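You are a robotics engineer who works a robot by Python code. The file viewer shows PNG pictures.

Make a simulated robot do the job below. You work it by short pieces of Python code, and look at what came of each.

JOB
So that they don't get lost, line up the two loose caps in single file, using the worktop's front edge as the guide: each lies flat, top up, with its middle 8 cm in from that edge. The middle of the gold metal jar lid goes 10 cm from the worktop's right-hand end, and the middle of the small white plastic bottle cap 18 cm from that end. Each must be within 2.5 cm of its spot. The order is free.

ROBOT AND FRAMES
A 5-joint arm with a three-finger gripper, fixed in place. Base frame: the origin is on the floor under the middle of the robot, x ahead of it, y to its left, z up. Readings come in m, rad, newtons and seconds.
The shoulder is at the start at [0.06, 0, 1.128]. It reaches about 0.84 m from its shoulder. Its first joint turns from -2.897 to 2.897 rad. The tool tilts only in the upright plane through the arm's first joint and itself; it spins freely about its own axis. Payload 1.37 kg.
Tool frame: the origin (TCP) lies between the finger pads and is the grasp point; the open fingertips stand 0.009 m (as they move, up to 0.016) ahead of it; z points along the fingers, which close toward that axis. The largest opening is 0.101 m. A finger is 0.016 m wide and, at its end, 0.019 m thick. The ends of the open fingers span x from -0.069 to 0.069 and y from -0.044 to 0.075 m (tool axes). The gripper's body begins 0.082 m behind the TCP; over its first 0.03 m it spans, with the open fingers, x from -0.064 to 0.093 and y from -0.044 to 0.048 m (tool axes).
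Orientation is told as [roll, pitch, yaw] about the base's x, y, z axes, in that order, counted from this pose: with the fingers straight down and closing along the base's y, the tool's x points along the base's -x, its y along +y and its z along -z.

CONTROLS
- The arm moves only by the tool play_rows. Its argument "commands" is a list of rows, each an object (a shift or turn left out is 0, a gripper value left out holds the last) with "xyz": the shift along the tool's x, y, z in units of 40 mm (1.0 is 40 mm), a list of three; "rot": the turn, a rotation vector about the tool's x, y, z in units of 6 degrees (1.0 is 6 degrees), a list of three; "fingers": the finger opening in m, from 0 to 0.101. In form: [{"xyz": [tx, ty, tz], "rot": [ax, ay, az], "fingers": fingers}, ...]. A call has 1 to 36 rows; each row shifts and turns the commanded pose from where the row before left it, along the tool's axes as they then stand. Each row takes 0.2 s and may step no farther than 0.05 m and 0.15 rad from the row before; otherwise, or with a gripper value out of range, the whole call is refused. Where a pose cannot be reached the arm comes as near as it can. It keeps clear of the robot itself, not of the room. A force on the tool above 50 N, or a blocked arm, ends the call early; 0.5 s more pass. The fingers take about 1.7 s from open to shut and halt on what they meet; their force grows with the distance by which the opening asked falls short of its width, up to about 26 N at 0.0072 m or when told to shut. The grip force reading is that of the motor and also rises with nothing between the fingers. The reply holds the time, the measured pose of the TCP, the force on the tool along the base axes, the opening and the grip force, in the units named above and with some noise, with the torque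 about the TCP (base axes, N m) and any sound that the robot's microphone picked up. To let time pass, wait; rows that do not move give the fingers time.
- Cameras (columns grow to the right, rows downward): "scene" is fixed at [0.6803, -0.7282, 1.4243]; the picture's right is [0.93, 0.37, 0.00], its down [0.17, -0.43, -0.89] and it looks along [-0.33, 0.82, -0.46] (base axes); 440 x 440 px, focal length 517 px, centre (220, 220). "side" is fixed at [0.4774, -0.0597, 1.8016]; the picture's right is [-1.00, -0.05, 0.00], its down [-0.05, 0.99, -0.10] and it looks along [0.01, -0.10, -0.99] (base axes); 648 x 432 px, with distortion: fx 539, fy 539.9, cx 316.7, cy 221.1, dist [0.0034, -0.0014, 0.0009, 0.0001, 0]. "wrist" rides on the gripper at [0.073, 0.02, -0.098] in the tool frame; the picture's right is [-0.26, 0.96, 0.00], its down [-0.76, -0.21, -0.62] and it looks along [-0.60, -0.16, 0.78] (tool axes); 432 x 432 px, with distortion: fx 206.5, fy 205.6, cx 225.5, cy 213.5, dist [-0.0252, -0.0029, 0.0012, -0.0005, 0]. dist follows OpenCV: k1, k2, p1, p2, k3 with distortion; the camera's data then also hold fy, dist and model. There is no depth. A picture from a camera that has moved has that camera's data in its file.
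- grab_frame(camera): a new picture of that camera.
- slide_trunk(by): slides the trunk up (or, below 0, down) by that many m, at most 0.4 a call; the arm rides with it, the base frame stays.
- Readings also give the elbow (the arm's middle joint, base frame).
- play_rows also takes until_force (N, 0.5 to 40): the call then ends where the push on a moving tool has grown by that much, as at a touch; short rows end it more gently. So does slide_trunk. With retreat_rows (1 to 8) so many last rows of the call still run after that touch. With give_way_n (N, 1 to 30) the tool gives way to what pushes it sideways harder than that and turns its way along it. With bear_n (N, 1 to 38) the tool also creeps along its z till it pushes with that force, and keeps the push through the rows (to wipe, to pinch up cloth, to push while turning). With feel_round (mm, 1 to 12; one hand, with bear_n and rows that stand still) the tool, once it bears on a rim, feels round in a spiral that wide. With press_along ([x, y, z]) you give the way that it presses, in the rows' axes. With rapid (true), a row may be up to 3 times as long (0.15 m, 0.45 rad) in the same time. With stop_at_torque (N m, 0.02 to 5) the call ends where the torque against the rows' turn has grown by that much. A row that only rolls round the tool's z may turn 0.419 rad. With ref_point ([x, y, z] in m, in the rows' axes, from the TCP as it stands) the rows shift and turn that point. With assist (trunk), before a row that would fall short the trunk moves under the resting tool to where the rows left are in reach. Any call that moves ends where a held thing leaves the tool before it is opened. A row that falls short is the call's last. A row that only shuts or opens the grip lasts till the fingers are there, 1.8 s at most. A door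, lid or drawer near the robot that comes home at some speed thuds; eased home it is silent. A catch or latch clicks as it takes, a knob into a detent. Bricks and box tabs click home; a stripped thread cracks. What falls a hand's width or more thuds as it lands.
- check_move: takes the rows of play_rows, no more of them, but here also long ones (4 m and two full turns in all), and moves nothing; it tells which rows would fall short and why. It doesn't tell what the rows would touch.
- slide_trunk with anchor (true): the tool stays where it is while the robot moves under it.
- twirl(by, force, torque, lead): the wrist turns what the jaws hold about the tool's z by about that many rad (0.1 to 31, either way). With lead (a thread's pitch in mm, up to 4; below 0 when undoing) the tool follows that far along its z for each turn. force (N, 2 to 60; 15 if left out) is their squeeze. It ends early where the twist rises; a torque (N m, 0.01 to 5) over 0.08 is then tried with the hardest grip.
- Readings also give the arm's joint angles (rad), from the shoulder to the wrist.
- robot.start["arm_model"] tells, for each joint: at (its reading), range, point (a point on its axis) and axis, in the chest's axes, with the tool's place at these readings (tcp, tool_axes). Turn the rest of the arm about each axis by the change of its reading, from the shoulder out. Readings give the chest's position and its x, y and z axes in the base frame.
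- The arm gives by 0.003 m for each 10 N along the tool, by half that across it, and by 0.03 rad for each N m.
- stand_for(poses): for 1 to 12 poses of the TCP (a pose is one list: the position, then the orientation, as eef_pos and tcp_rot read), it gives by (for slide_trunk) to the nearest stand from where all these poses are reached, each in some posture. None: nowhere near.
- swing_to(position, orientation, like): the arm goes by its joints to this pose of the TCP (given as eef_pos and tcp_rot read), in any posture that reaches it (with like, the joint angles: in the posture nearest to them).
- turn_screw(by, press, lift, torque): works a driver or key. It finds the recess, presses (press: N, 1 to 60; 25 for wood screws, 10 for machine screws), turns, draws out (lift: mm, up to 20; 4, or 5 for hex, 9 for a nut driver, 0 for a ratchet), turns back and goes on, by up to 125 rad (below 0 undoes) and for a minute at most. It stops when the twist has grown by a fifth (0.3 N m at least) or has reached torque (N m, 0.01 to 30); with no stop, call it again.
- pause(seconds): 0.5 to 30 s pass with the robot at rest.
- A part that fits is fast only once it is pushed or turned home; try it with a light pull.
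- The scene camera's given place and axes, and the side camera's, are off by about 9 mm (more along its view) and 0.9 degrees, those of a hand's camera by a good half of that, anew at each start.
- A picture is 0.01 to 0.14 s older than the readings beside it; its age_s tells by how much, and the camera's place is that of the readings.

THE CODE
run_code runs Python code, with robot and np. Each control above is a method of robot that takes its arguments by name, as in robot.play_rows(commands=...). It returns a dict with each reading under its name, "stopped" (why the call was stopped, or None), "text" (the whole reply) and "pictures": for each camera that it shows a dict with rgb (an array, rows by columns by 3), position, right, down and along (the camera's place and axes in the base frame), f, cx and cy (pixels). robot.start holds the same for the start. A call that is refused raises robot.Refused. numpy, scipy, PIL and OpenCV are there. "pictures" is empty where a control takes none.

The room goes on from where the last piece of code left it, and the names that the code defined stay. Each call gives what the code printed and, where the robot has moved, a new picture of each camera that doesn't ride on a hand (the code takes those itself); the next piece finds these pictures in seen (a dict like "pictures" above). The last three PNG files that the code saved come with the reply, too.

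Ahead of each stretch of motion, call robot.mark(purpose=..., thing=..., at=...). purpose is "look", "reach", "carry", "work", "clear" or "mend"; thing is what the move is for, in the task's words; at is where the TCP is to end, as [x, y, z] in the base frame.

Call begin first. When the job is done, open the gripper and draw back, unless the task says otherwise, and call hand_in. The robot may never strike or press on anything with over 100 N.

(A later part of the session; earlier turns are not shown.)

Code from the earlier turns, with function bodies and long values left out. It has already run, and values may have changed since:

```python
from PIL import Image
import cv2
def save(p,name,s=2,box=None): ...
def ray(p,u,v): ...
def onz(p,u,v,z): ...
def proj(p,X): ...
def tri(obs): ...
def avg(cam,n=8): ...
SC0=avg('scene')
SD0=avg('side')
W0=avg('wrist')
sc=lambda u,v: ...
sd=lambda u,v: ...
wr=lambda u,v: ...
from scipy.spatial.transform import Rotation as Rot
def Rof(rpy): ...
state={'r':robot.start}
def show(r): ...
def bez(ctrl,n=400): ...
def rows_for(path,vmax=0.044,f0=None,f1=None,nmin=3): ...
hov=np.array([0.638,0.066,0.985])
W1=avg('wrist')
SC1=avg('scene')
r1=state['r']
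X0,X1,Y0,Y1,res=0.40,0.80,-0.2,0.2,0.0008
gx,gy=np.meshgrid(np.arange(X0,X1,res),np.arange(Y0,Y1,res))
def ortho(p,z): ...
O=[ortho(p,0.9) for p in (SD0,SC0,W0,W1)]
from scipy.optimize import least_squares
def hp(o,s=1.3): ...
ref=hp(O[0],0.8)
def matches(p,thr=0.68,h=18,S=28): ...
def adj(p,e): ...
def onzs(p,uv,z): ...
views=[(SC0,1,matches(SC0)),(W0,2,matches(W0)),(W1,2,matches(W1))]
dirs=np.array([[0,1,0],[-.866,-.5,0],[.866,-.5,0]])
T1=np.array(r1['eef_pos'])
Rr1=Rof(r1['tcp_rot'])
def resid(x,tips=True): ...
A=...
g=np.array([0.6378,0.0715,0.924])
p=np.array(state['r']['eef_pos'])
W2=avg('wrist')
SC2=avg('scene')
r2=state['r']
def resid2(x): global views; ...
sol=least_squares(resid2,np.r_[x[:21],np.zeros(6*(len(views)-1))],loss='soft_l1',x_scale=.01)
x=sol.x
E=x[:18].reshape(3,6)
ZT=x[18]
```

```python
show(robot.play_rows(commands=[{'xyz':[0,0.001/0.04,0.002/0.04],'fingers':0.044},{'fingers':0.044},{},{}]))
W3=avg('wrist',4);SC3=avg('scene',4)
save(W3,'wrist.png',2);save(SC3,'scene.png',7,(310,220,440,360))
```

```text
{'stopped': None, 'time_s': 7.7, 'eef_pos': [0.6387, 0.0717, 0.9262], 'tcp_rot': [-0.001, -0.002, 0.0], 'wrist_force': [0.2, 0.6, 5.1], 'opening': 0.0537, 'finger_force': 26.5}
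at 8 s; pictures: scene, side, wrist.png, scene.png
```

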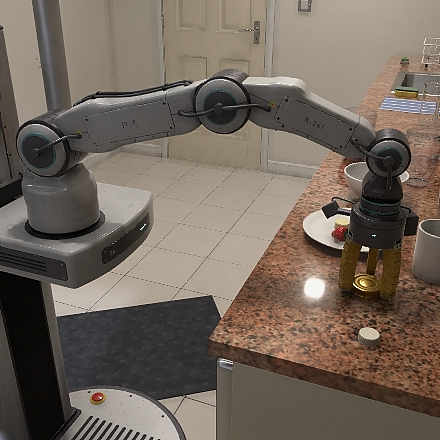

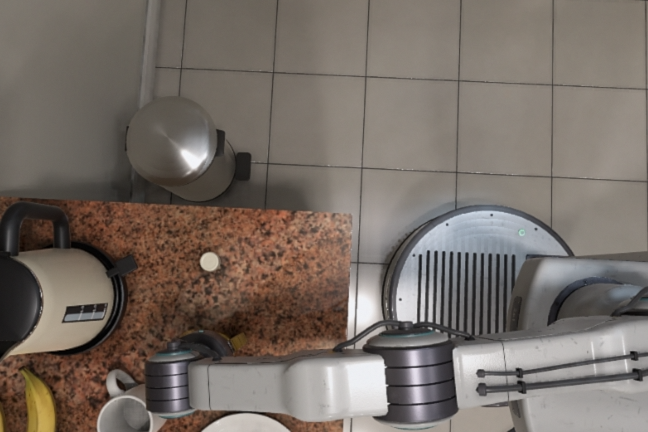

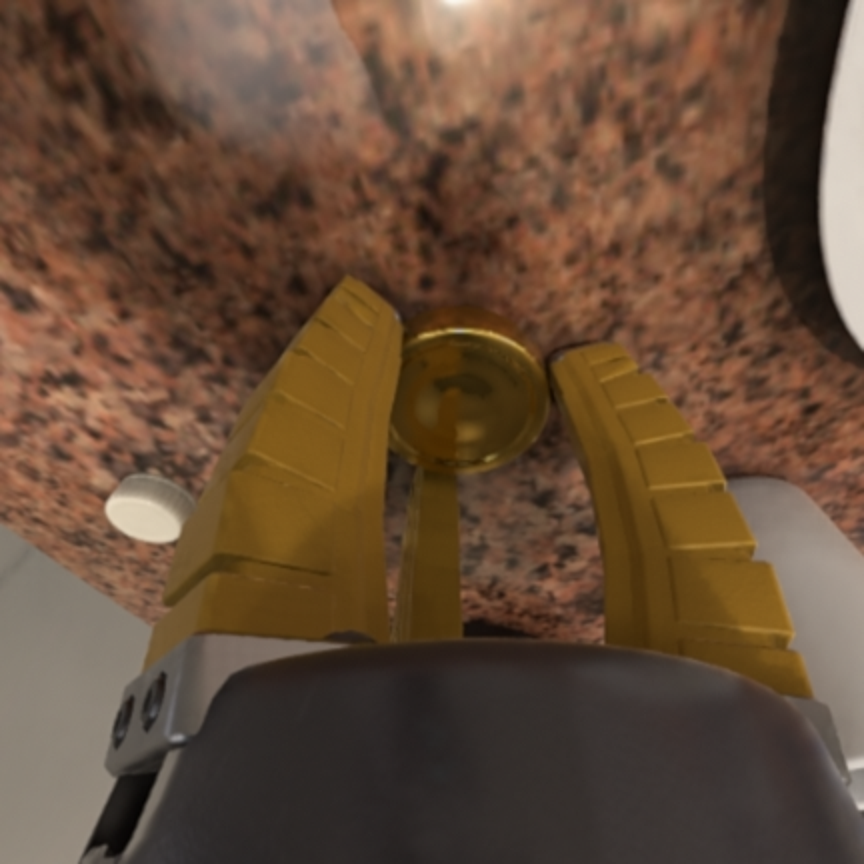

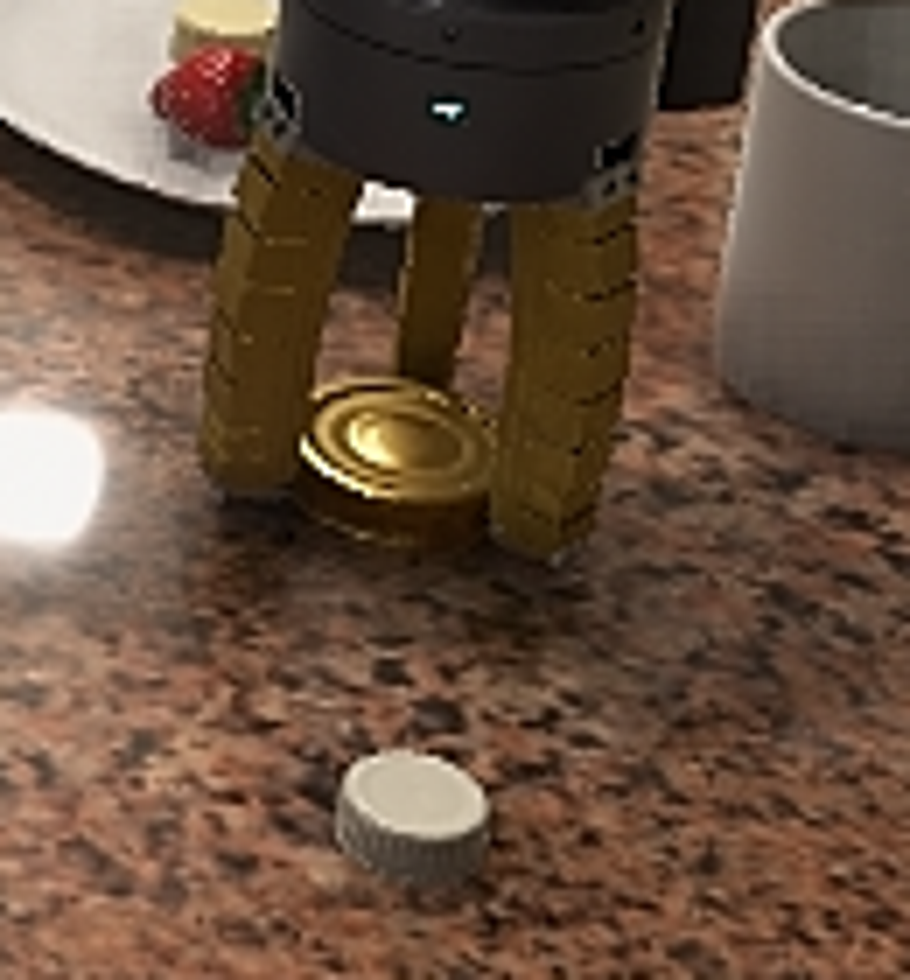

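```python
corner=np.array([0.4312,-0.159])
tg=np.r_[corner+[.08,.10],0.9262];tw=np.r_[corner+[.0795,.18],0.9262]
p=np.array(state['r']['eef_pos']);e_=tg+[0,0,.007]
robot.mark(purpose='carry',thing='gold metal jar lid',at=tg.tolist())
show(robot.play_rows(commands=rows_for(bez([p,p+[0,0,.06],e_+[0,0,.055],e_]),vmax=0.03)))
if not state['r']['stopped'] and state['r']['opening']>0.05:
    show(robot.play_rows(commands=[{'xyz':[0,0,0.0015/0.04]}]*7,until_force=2))
W3=avg('wrist',4);SC3=avg('scene',4)
save(W3,'wrist.png',2);save(SC3,'scene.png',5,(195,220,415,400))
```

```text
{'stopped': None, 'time_s': 10.7, 'eef_pos': [0.5111, -0.0593, 0.9324], 'tcp_rot': [-0.001, 0.0, 0.0], 'wrist_force': [-0.4, 0.6, -0.1], 'opening': 0.0528, 'finger_force': 27.4}
{'stopped': "stopped in row 5: the force on the tool changed by as much as was asked; the commanded pose now lies on the row's line, as far along as the tool got", 'time_s': 12.2, 'eef_pos': [0.5116, -0.0573, 0.9269], 'tcp_rot': [-0.001, 0.0, 0.0], 'wrist_force': [-0.4, -0.1, 0.6], 'opening': 0.0528, 'finger_force': 27.5}
time_s: 12.2
eef_pos: [0.5116, -0.0573, 0.9269]
tcp_rot: [-0.001, 0.0, 0.0]
wrist_force: [-0.4, -0.1, 0.6]
wrist_torque: [-0.02, -0.03, 0.01]
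opening: 0.0528
finger_force: 27.5
joint angles: [0.129, 0.78, 0.0, 1.679, 0.0, 0.686, -0.129]
elbow: [0.3198, -0.0348, 1.3452]
joints allow a turn about the tool's z of: [3.142, -2.793]
trunk travel left (down, up): [-0.527, 0.063]
chest position: [0.0008, 0.001, 1.1274]
chest axes: [[1.0, 0.0, -0.0001], [0.0, 1.0, -0.0005], [0.0001, 0.0005, 1.0]]
stopped in row 5: the force on the tool changed by as much as was asked; the commanded pose now lies on the row's line, as far along as the tool got
at 12 s; pictures: scene, side, wrist.png, scene.png
```

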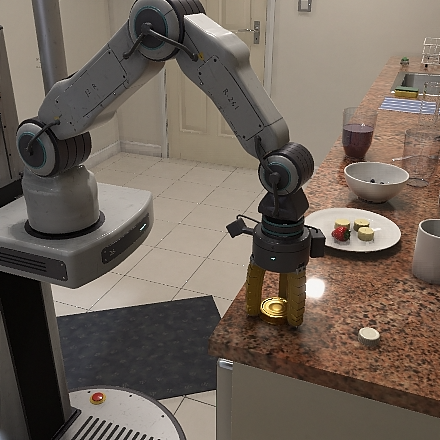

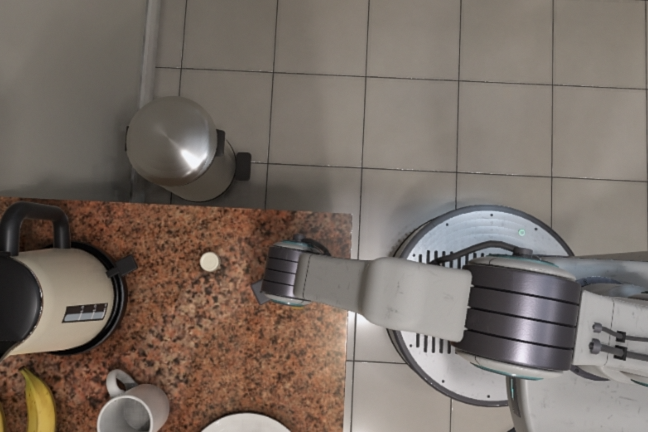

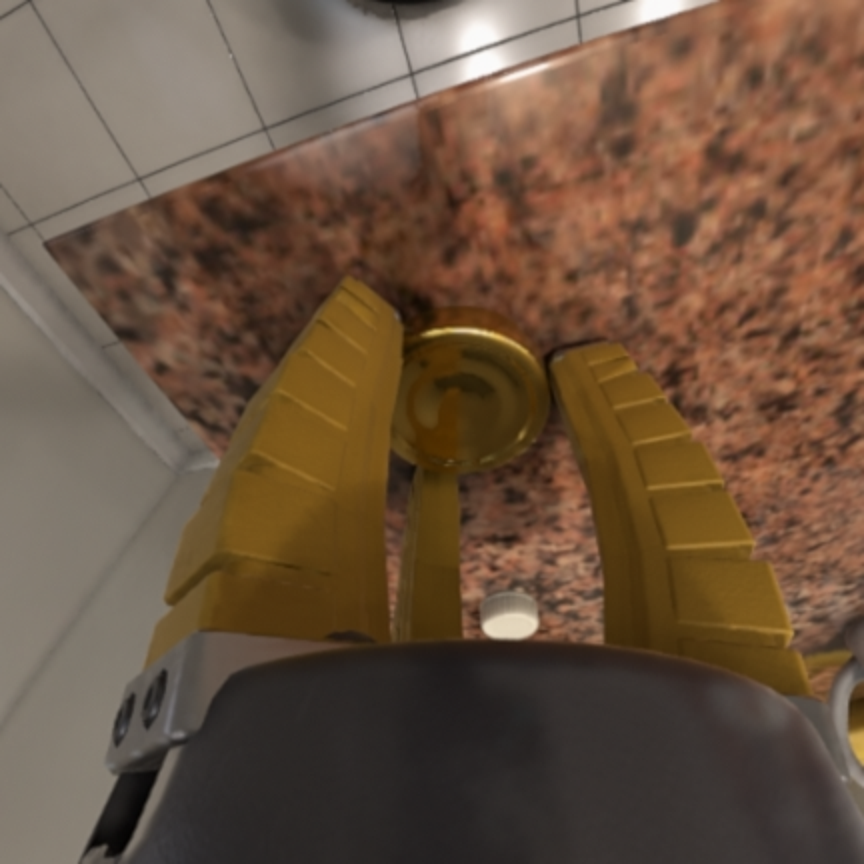

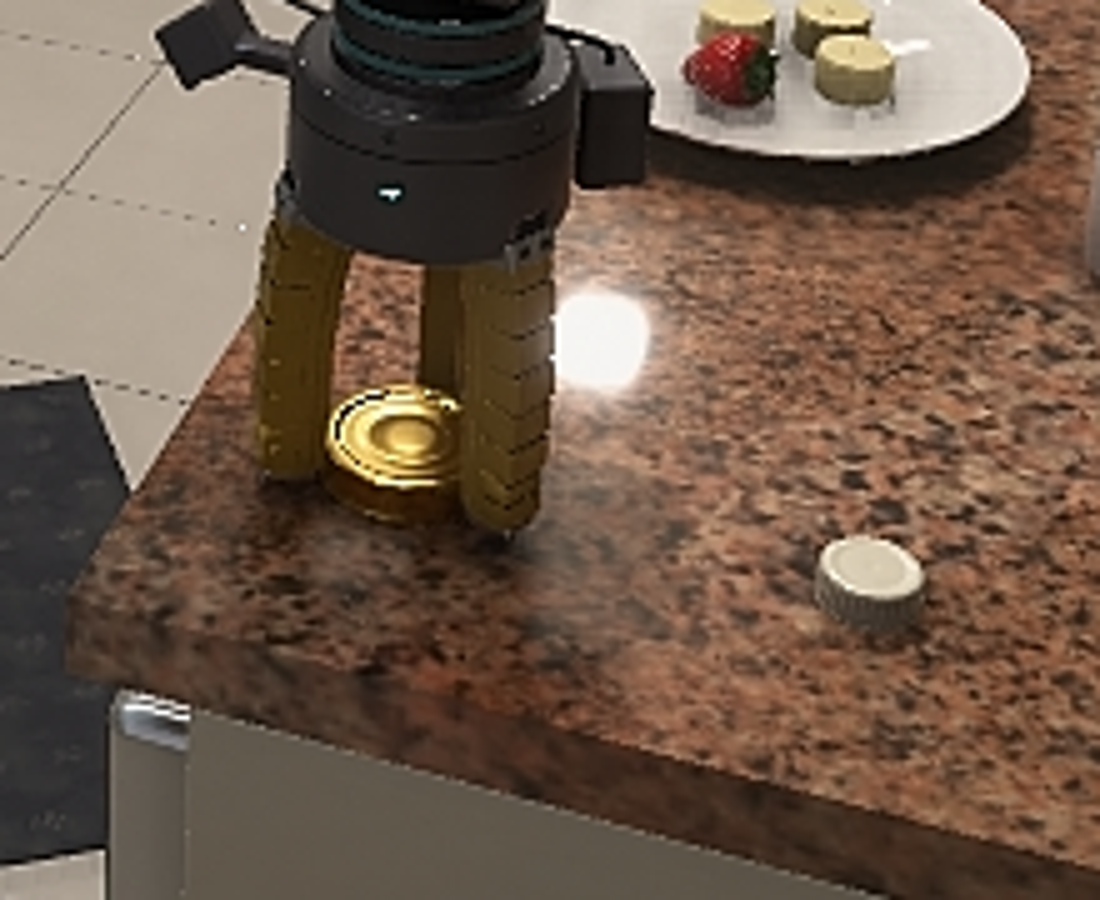

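```python
p=np.array(state['r']['eef_pos']);up=p+[0,0,.03]
robot.mark(purpose='clear',thing='gold metal jar lid',at=up.tolist())
show(robot.play_rows(commands=[{'fingers':0.07}]+rows_for(bez([p,up]),vmax=0.018)))
gw=np.array([0.658,-0.0684,0.927]);p=np.array(state['r']['eef_pos'])
rows=rows_for(bez([p,p+[.03,0,.025],gw+[0,0,.06],gw+[0,0,.045],gw]),vmax=0.026)
for r_ in rows[3:]: r_['fingers']=0.052
robot.mark(purpose='reach',thing='small white plastic bottle cap',at=gw.tolist())
show(robot.play_rows(commands=rows))
W4=avg('wrist',4);SC4=avg('scene',4)
save(W4,'wrist.png',2);save(SC4,'scene.png',5,(195,220,415,400))
```

```text
{'stopped': None, 'time_s': 13.8, 'eef_pos': [0.5115, -0.058, 0.9563], 'tcp_rot': [-0.001, 0.0, 0.0], 'wrist_force': [0.7, -0.9, 0.3], 'opening': 0.0687, 'finger_force': 1.6}
{'stopped': None, 'time_s': 16.4, 'eef_pos': [0.6595, -0.0699, 0.9271], 'tcp_rot': [-0.001, 0.004, 0.0], 'wrist_force': [-0.7, 1.4, -0.5], 'opening': 0.051, 'finger_force': 3.1}
at 16 s; pictures: scene, side, wrist.png, scene.png
```

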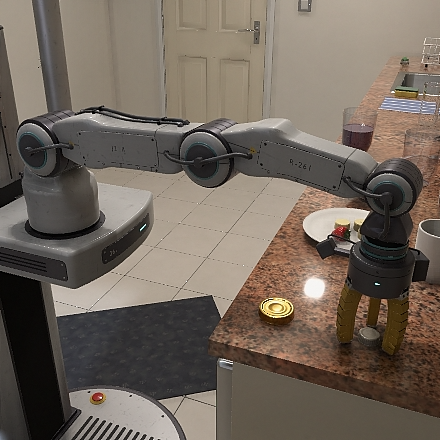

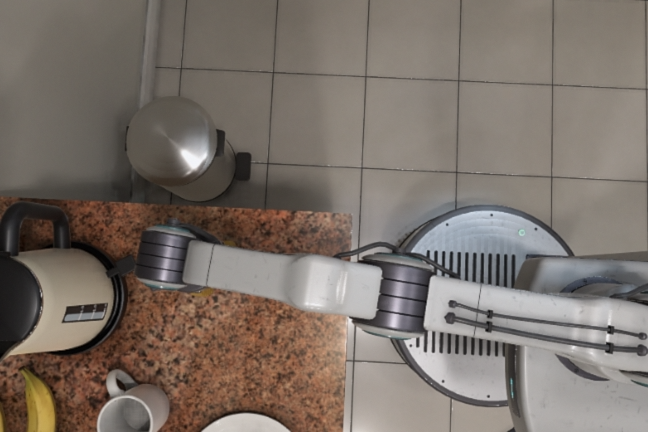

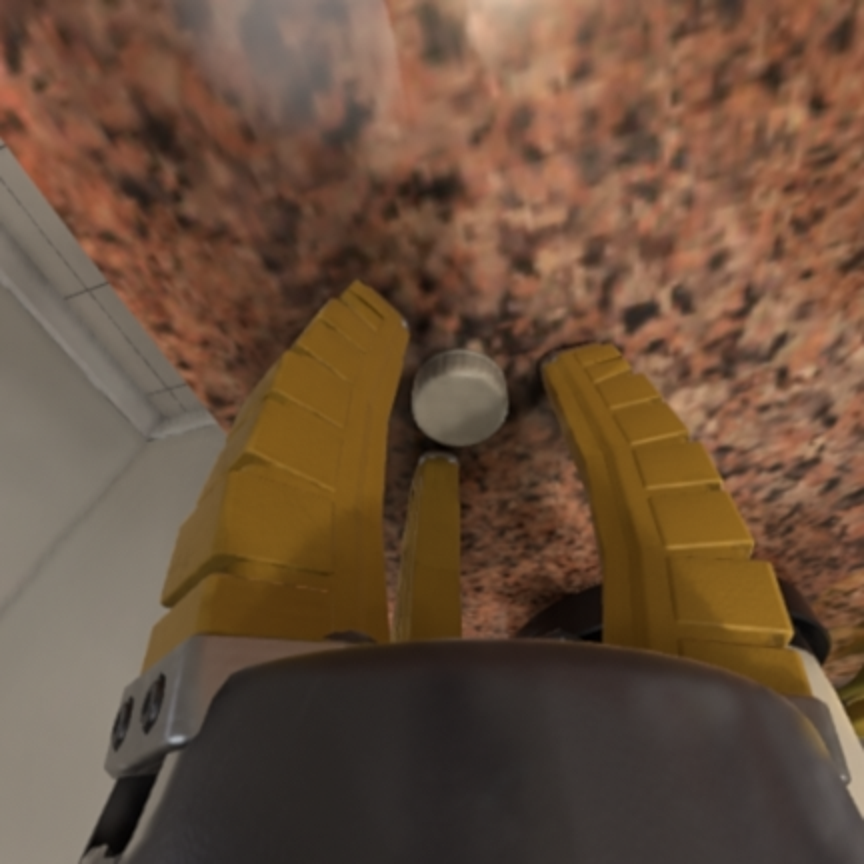

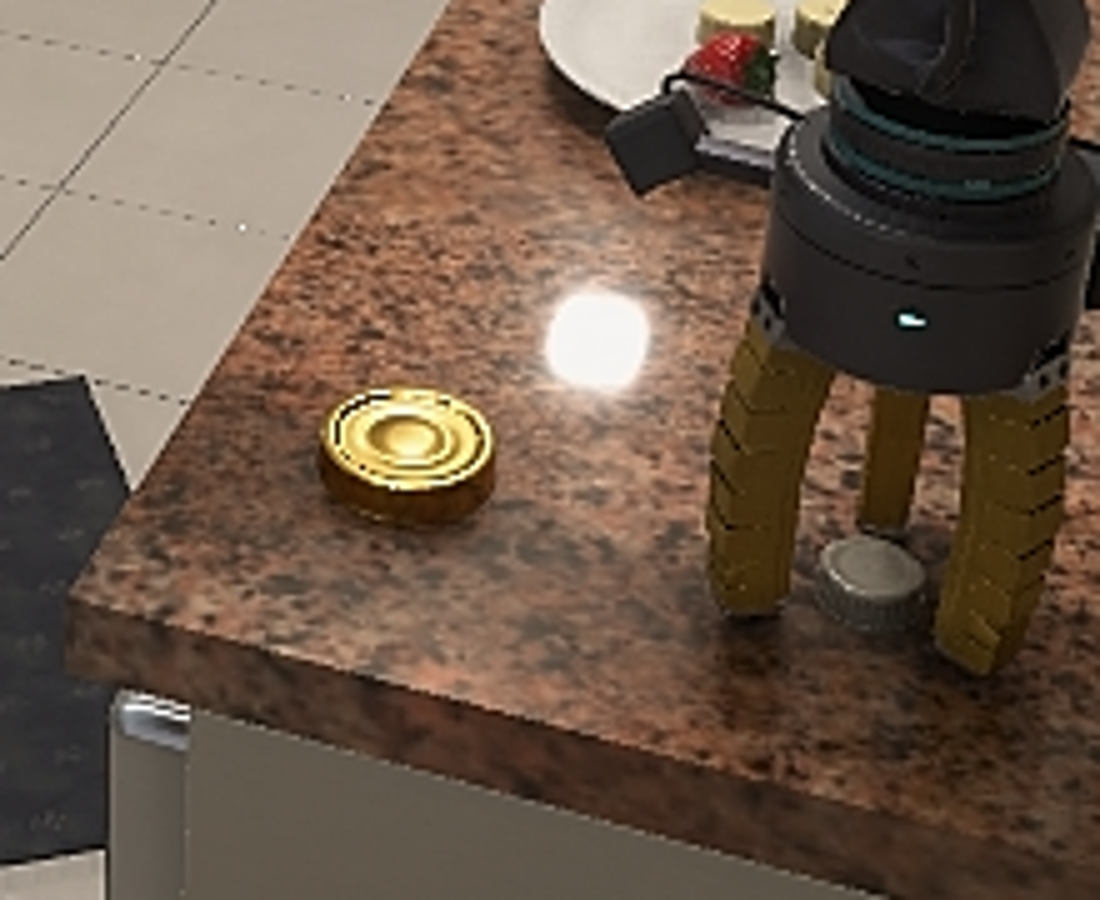

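```python
print(onz(adj(W4,E[2]),461/2-.5,403/2-.5,0.919))
show(robot.play_rows(commands=[{'xyz':[0.001/0.04,0,0.0018/0.04],'fingers':0.025},{'fingers':0.025},{},{}]))
W4=avg('wrist',4);SC4=avg('scene',4)
save(W4,'wrist.png',2);save(SC4,'scene.png',8,(320,270,430,380))
```

```text
[ 0.65591232 -0.06942439  0.919     ]
{'stopped': None, 'time_s': 17.4, 'eef_pos': [0.657, -0.0693, 0.9249], 'tcp_rot': [-0.001, 0.002, 0.0], 'wrist_force': [0.3, -0.4, 3.6], 'opening': 0.0272, 'finger_force': 11.8}
at 17 s; pictures: scene, side, wrist.png, scene.png
```

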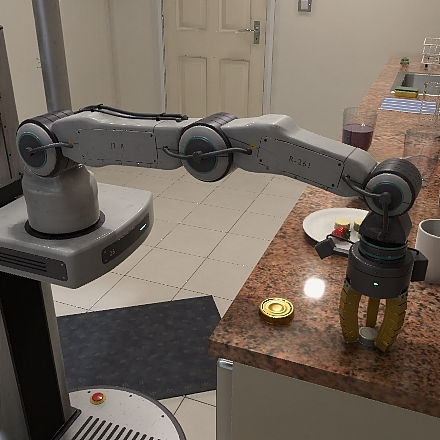

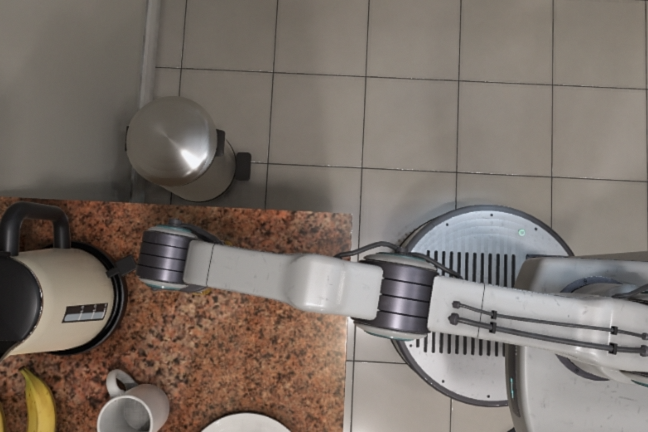

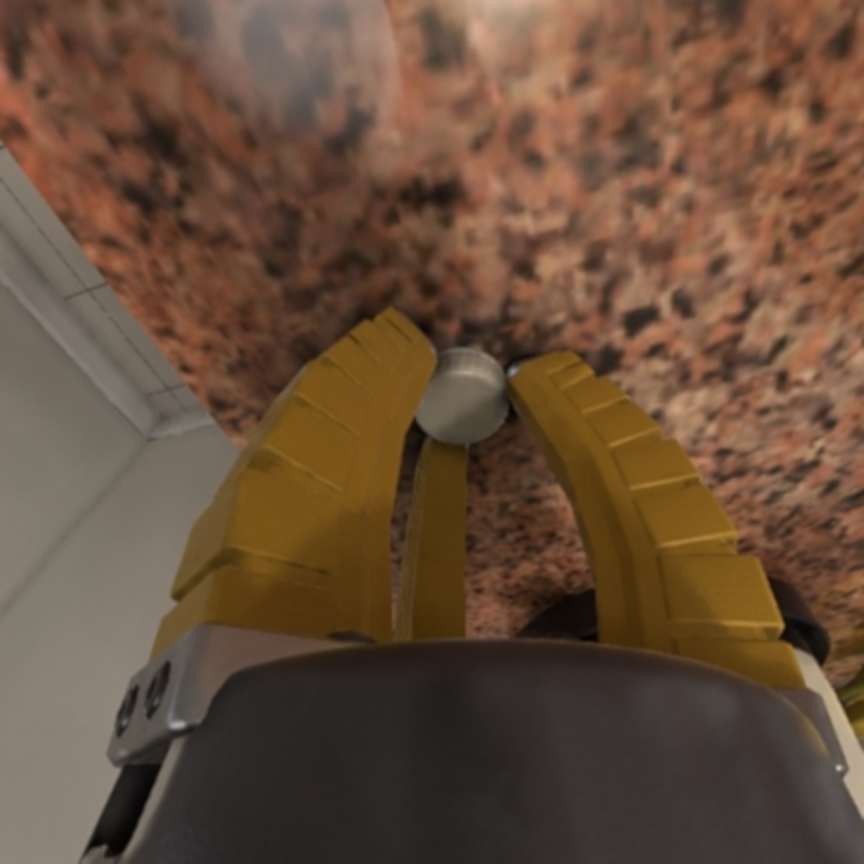

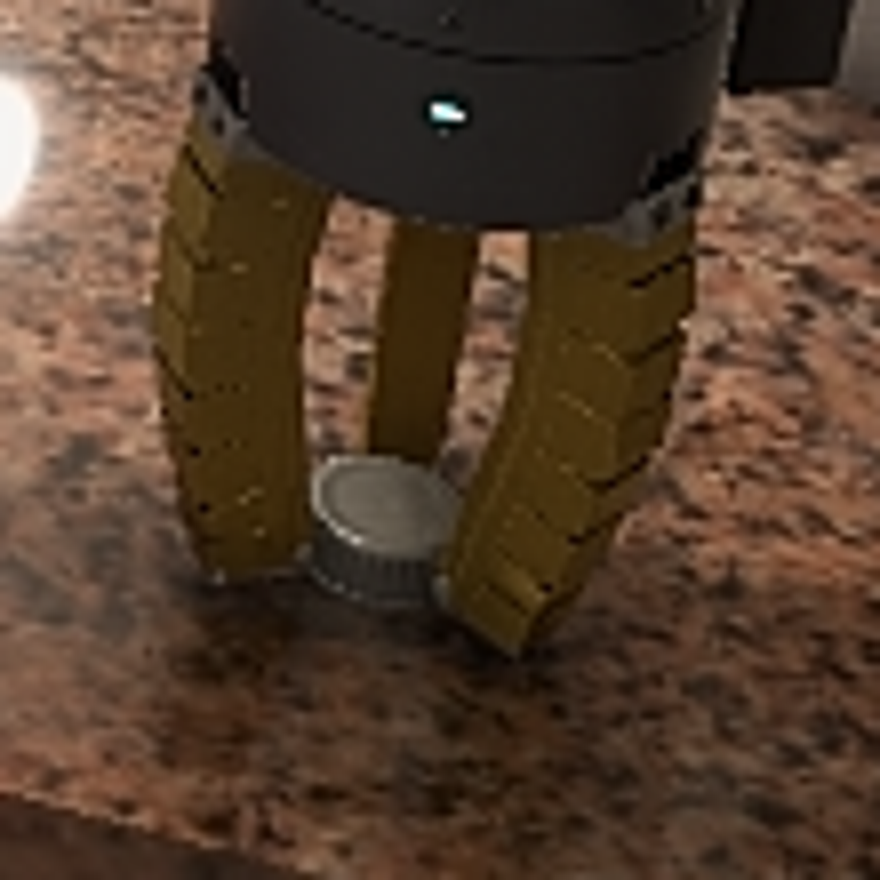

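```python
p=np.array(state['r']['eef_pos']);tw[2]=0.925;e_=tw+[0,0,.007]
robot.mark(purpose='carry',thing='small white plastic bottle cap',at=tw.tolist())
rows=rows_for(bez([p,p+[0,0,.055],e_+[0,0,.05],e_]),vmax=0.03);rows[0]['fingers']=0.022
show(robot.play_rows(commands=rows))
if not state['r']['stopped'] and state['r']['opening']>0.024:
    show(robot.play_rows(commands=[{'xyz':[0,0,0.0015/0.04]}]*7,until_force=2))
W5=avg('wrist',4);SC5=avg('scene',4)
save(W5,'wrist.png',2);save(SC5,'scene.png',6,(195,200,355,360))
```

```text
{'stopped': None, 'time_s': 20.0, 'eef_pos': [0.5105, 0.0227, 0.9323], 'tcp_rot': [-0.001, 0.002, 0.0], 'wrist_force': [-1.0, 0.2, -0.3], 'opening': 0.0244, 'finger_force': 18.6}
{'stopped': "stopped in row 6: the force on the tool changed by as much as was asked; the commanded pose now lies on the row's line, as far along as the tool got", 'time_s': 21.6, 'eef_pos': [0.5117, 0.0197, 0.9273], 'tcp_rot': [-0.001, 0.002, 0.0], 'wrist_force': [-0.5, 0.0, 0.2], 'opening': 0.0256, 'finger_force': 17.8}
time_s: 21.6
eef_pos: [0.5117, 0.0197, 0.9273]
tcp_rot: [-0.001, 0.002, 0.0]
wrist_force: [-0.5, 0.0, 0.2]
wrist_torque: [-0.01, 0.0, -0.03]
opening: 0.0256
finger_force: 17.8
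joint angles: [-0.045, 0.771, 0.0, 1.698, 0.0, 0.674, 0.045]
elbow: [0.3193, 0.0131, 1.346]
joints allow a turn about the tool's z of: [2.967, -2.967]
trunk travel left (down, up): [-0.527, 0.063]
chest position: [0.0008, 0.0013, 1.1273]
chest axes: [[1.0, 0.0, -0.0002], [0.0, 1.0, -0.0008], [0.0002, 0.0008, 1.0]]
stopped in row 6: the force on the tool changed by as much as was asked; the commanded pose now lies on the row's line, as far along as the tool got
at 22 s; pictures: scene, side, wrist.png, scene.png
```

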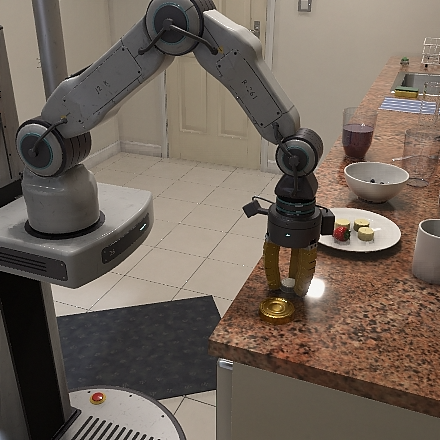

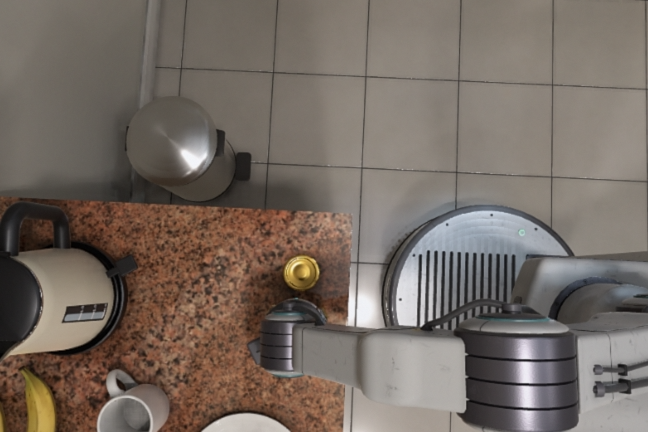

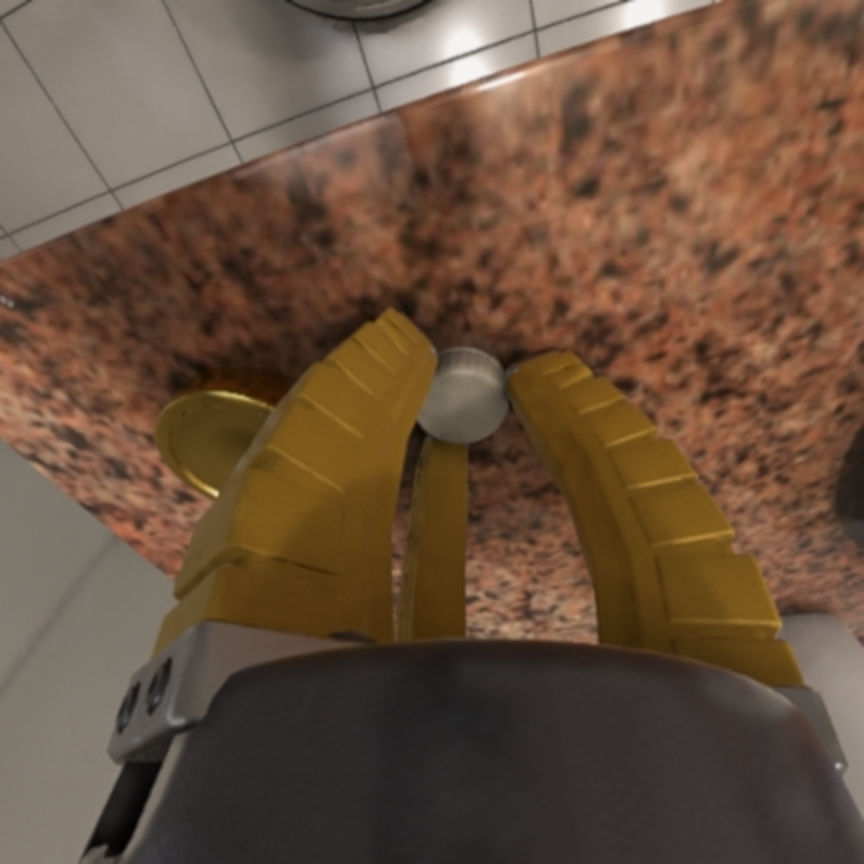

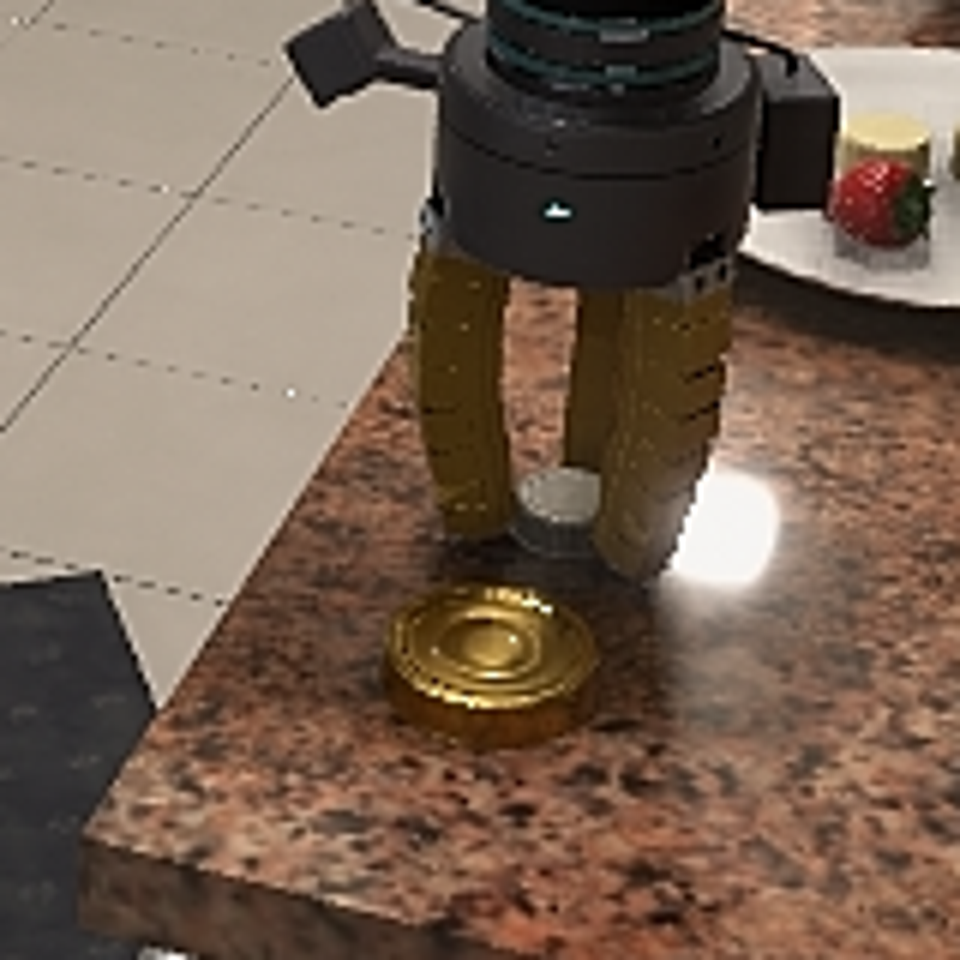

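```python
p=np.array(state['r']['eef_pos']);up=p+[-.04,0,.15]
rows=rows_for(bez([p,p+[0,0,.09],up]),vmax=0.032)
for r_ in rows[3:]: r_['fingers']=0.098
robot.mark(purpose='clear',thing='small white plastic bottle cap',at=up.tolist())
show(robot.play_rows(commands=[{'fingers':0.048}]+rows))
W6=avg('wrist',4);SC6=avg('scene',4);SD6=avg('side',4)
ims=[]
for pic,c in ((SD6,0),(SC6,1),(W6,2)):
    o=ortho(adj(pic,E[c]),0.919).copy()
    for t in (tg,tw):
        q=(int(round((t[0]-X0)/res)),int(round((t[1]-Y0)/res)))
        cv2.drawMarker(o,q,(0,0,255),cv2.MARKER_CROSS,14,1)
    ims.append(o[:350,:250])
Image.fromarray(np.hstack(ims)).resize((1500,700),Image.BICUBIC).save('ortho.png')
save(SC6,'scene.png',6,(195,220,355,380))
```

```text
{'stopped': None, 'time_s': 24.3, 'eef_pos': [0.4702, 0.0219, 1.0764], 'tcp_rot': [0.001, -0.001, -0.001], 'wrist_force': [0.3, -0.5, -0.9], 'opening': 0.0957, 'finger_force': 0.2}
at 24 s; pictures: scene, side, ortho.png, scene.png
```

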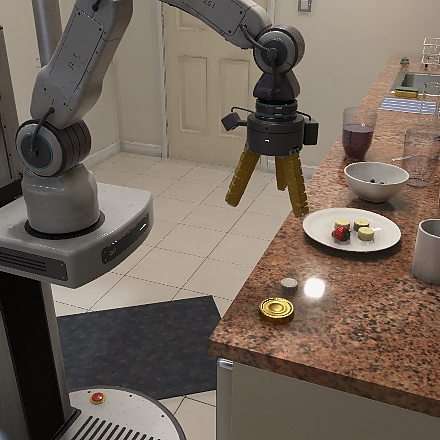

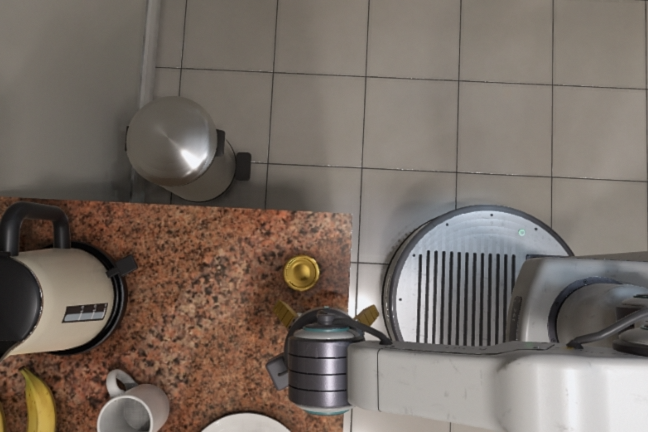

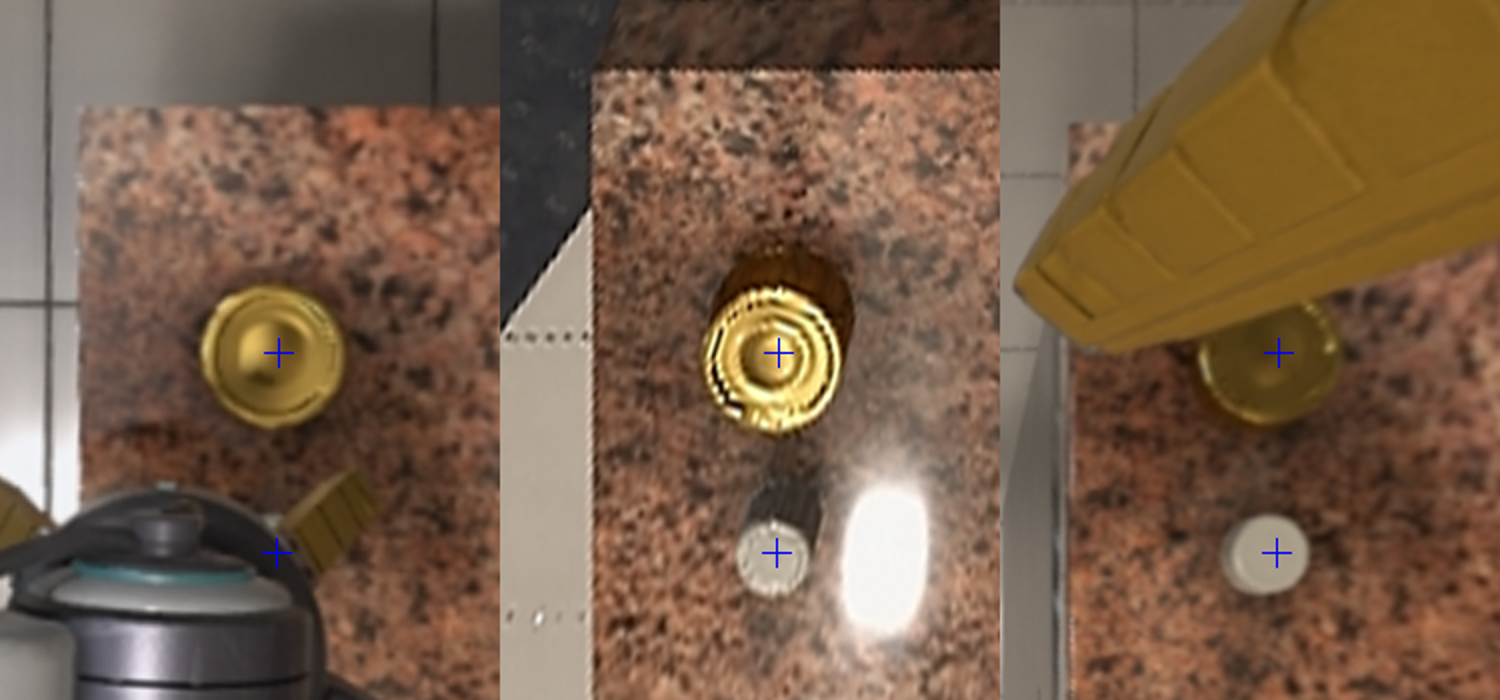

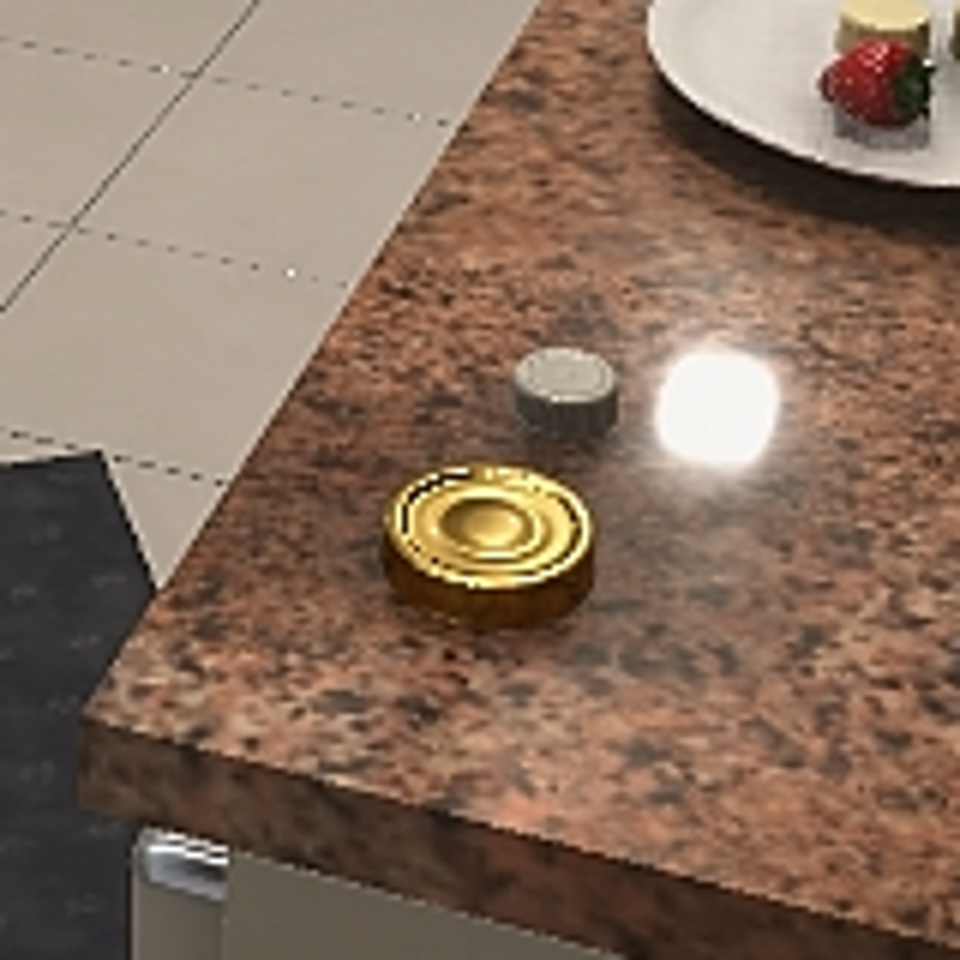

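Request:
hand_in()

```text
Handed in.
```

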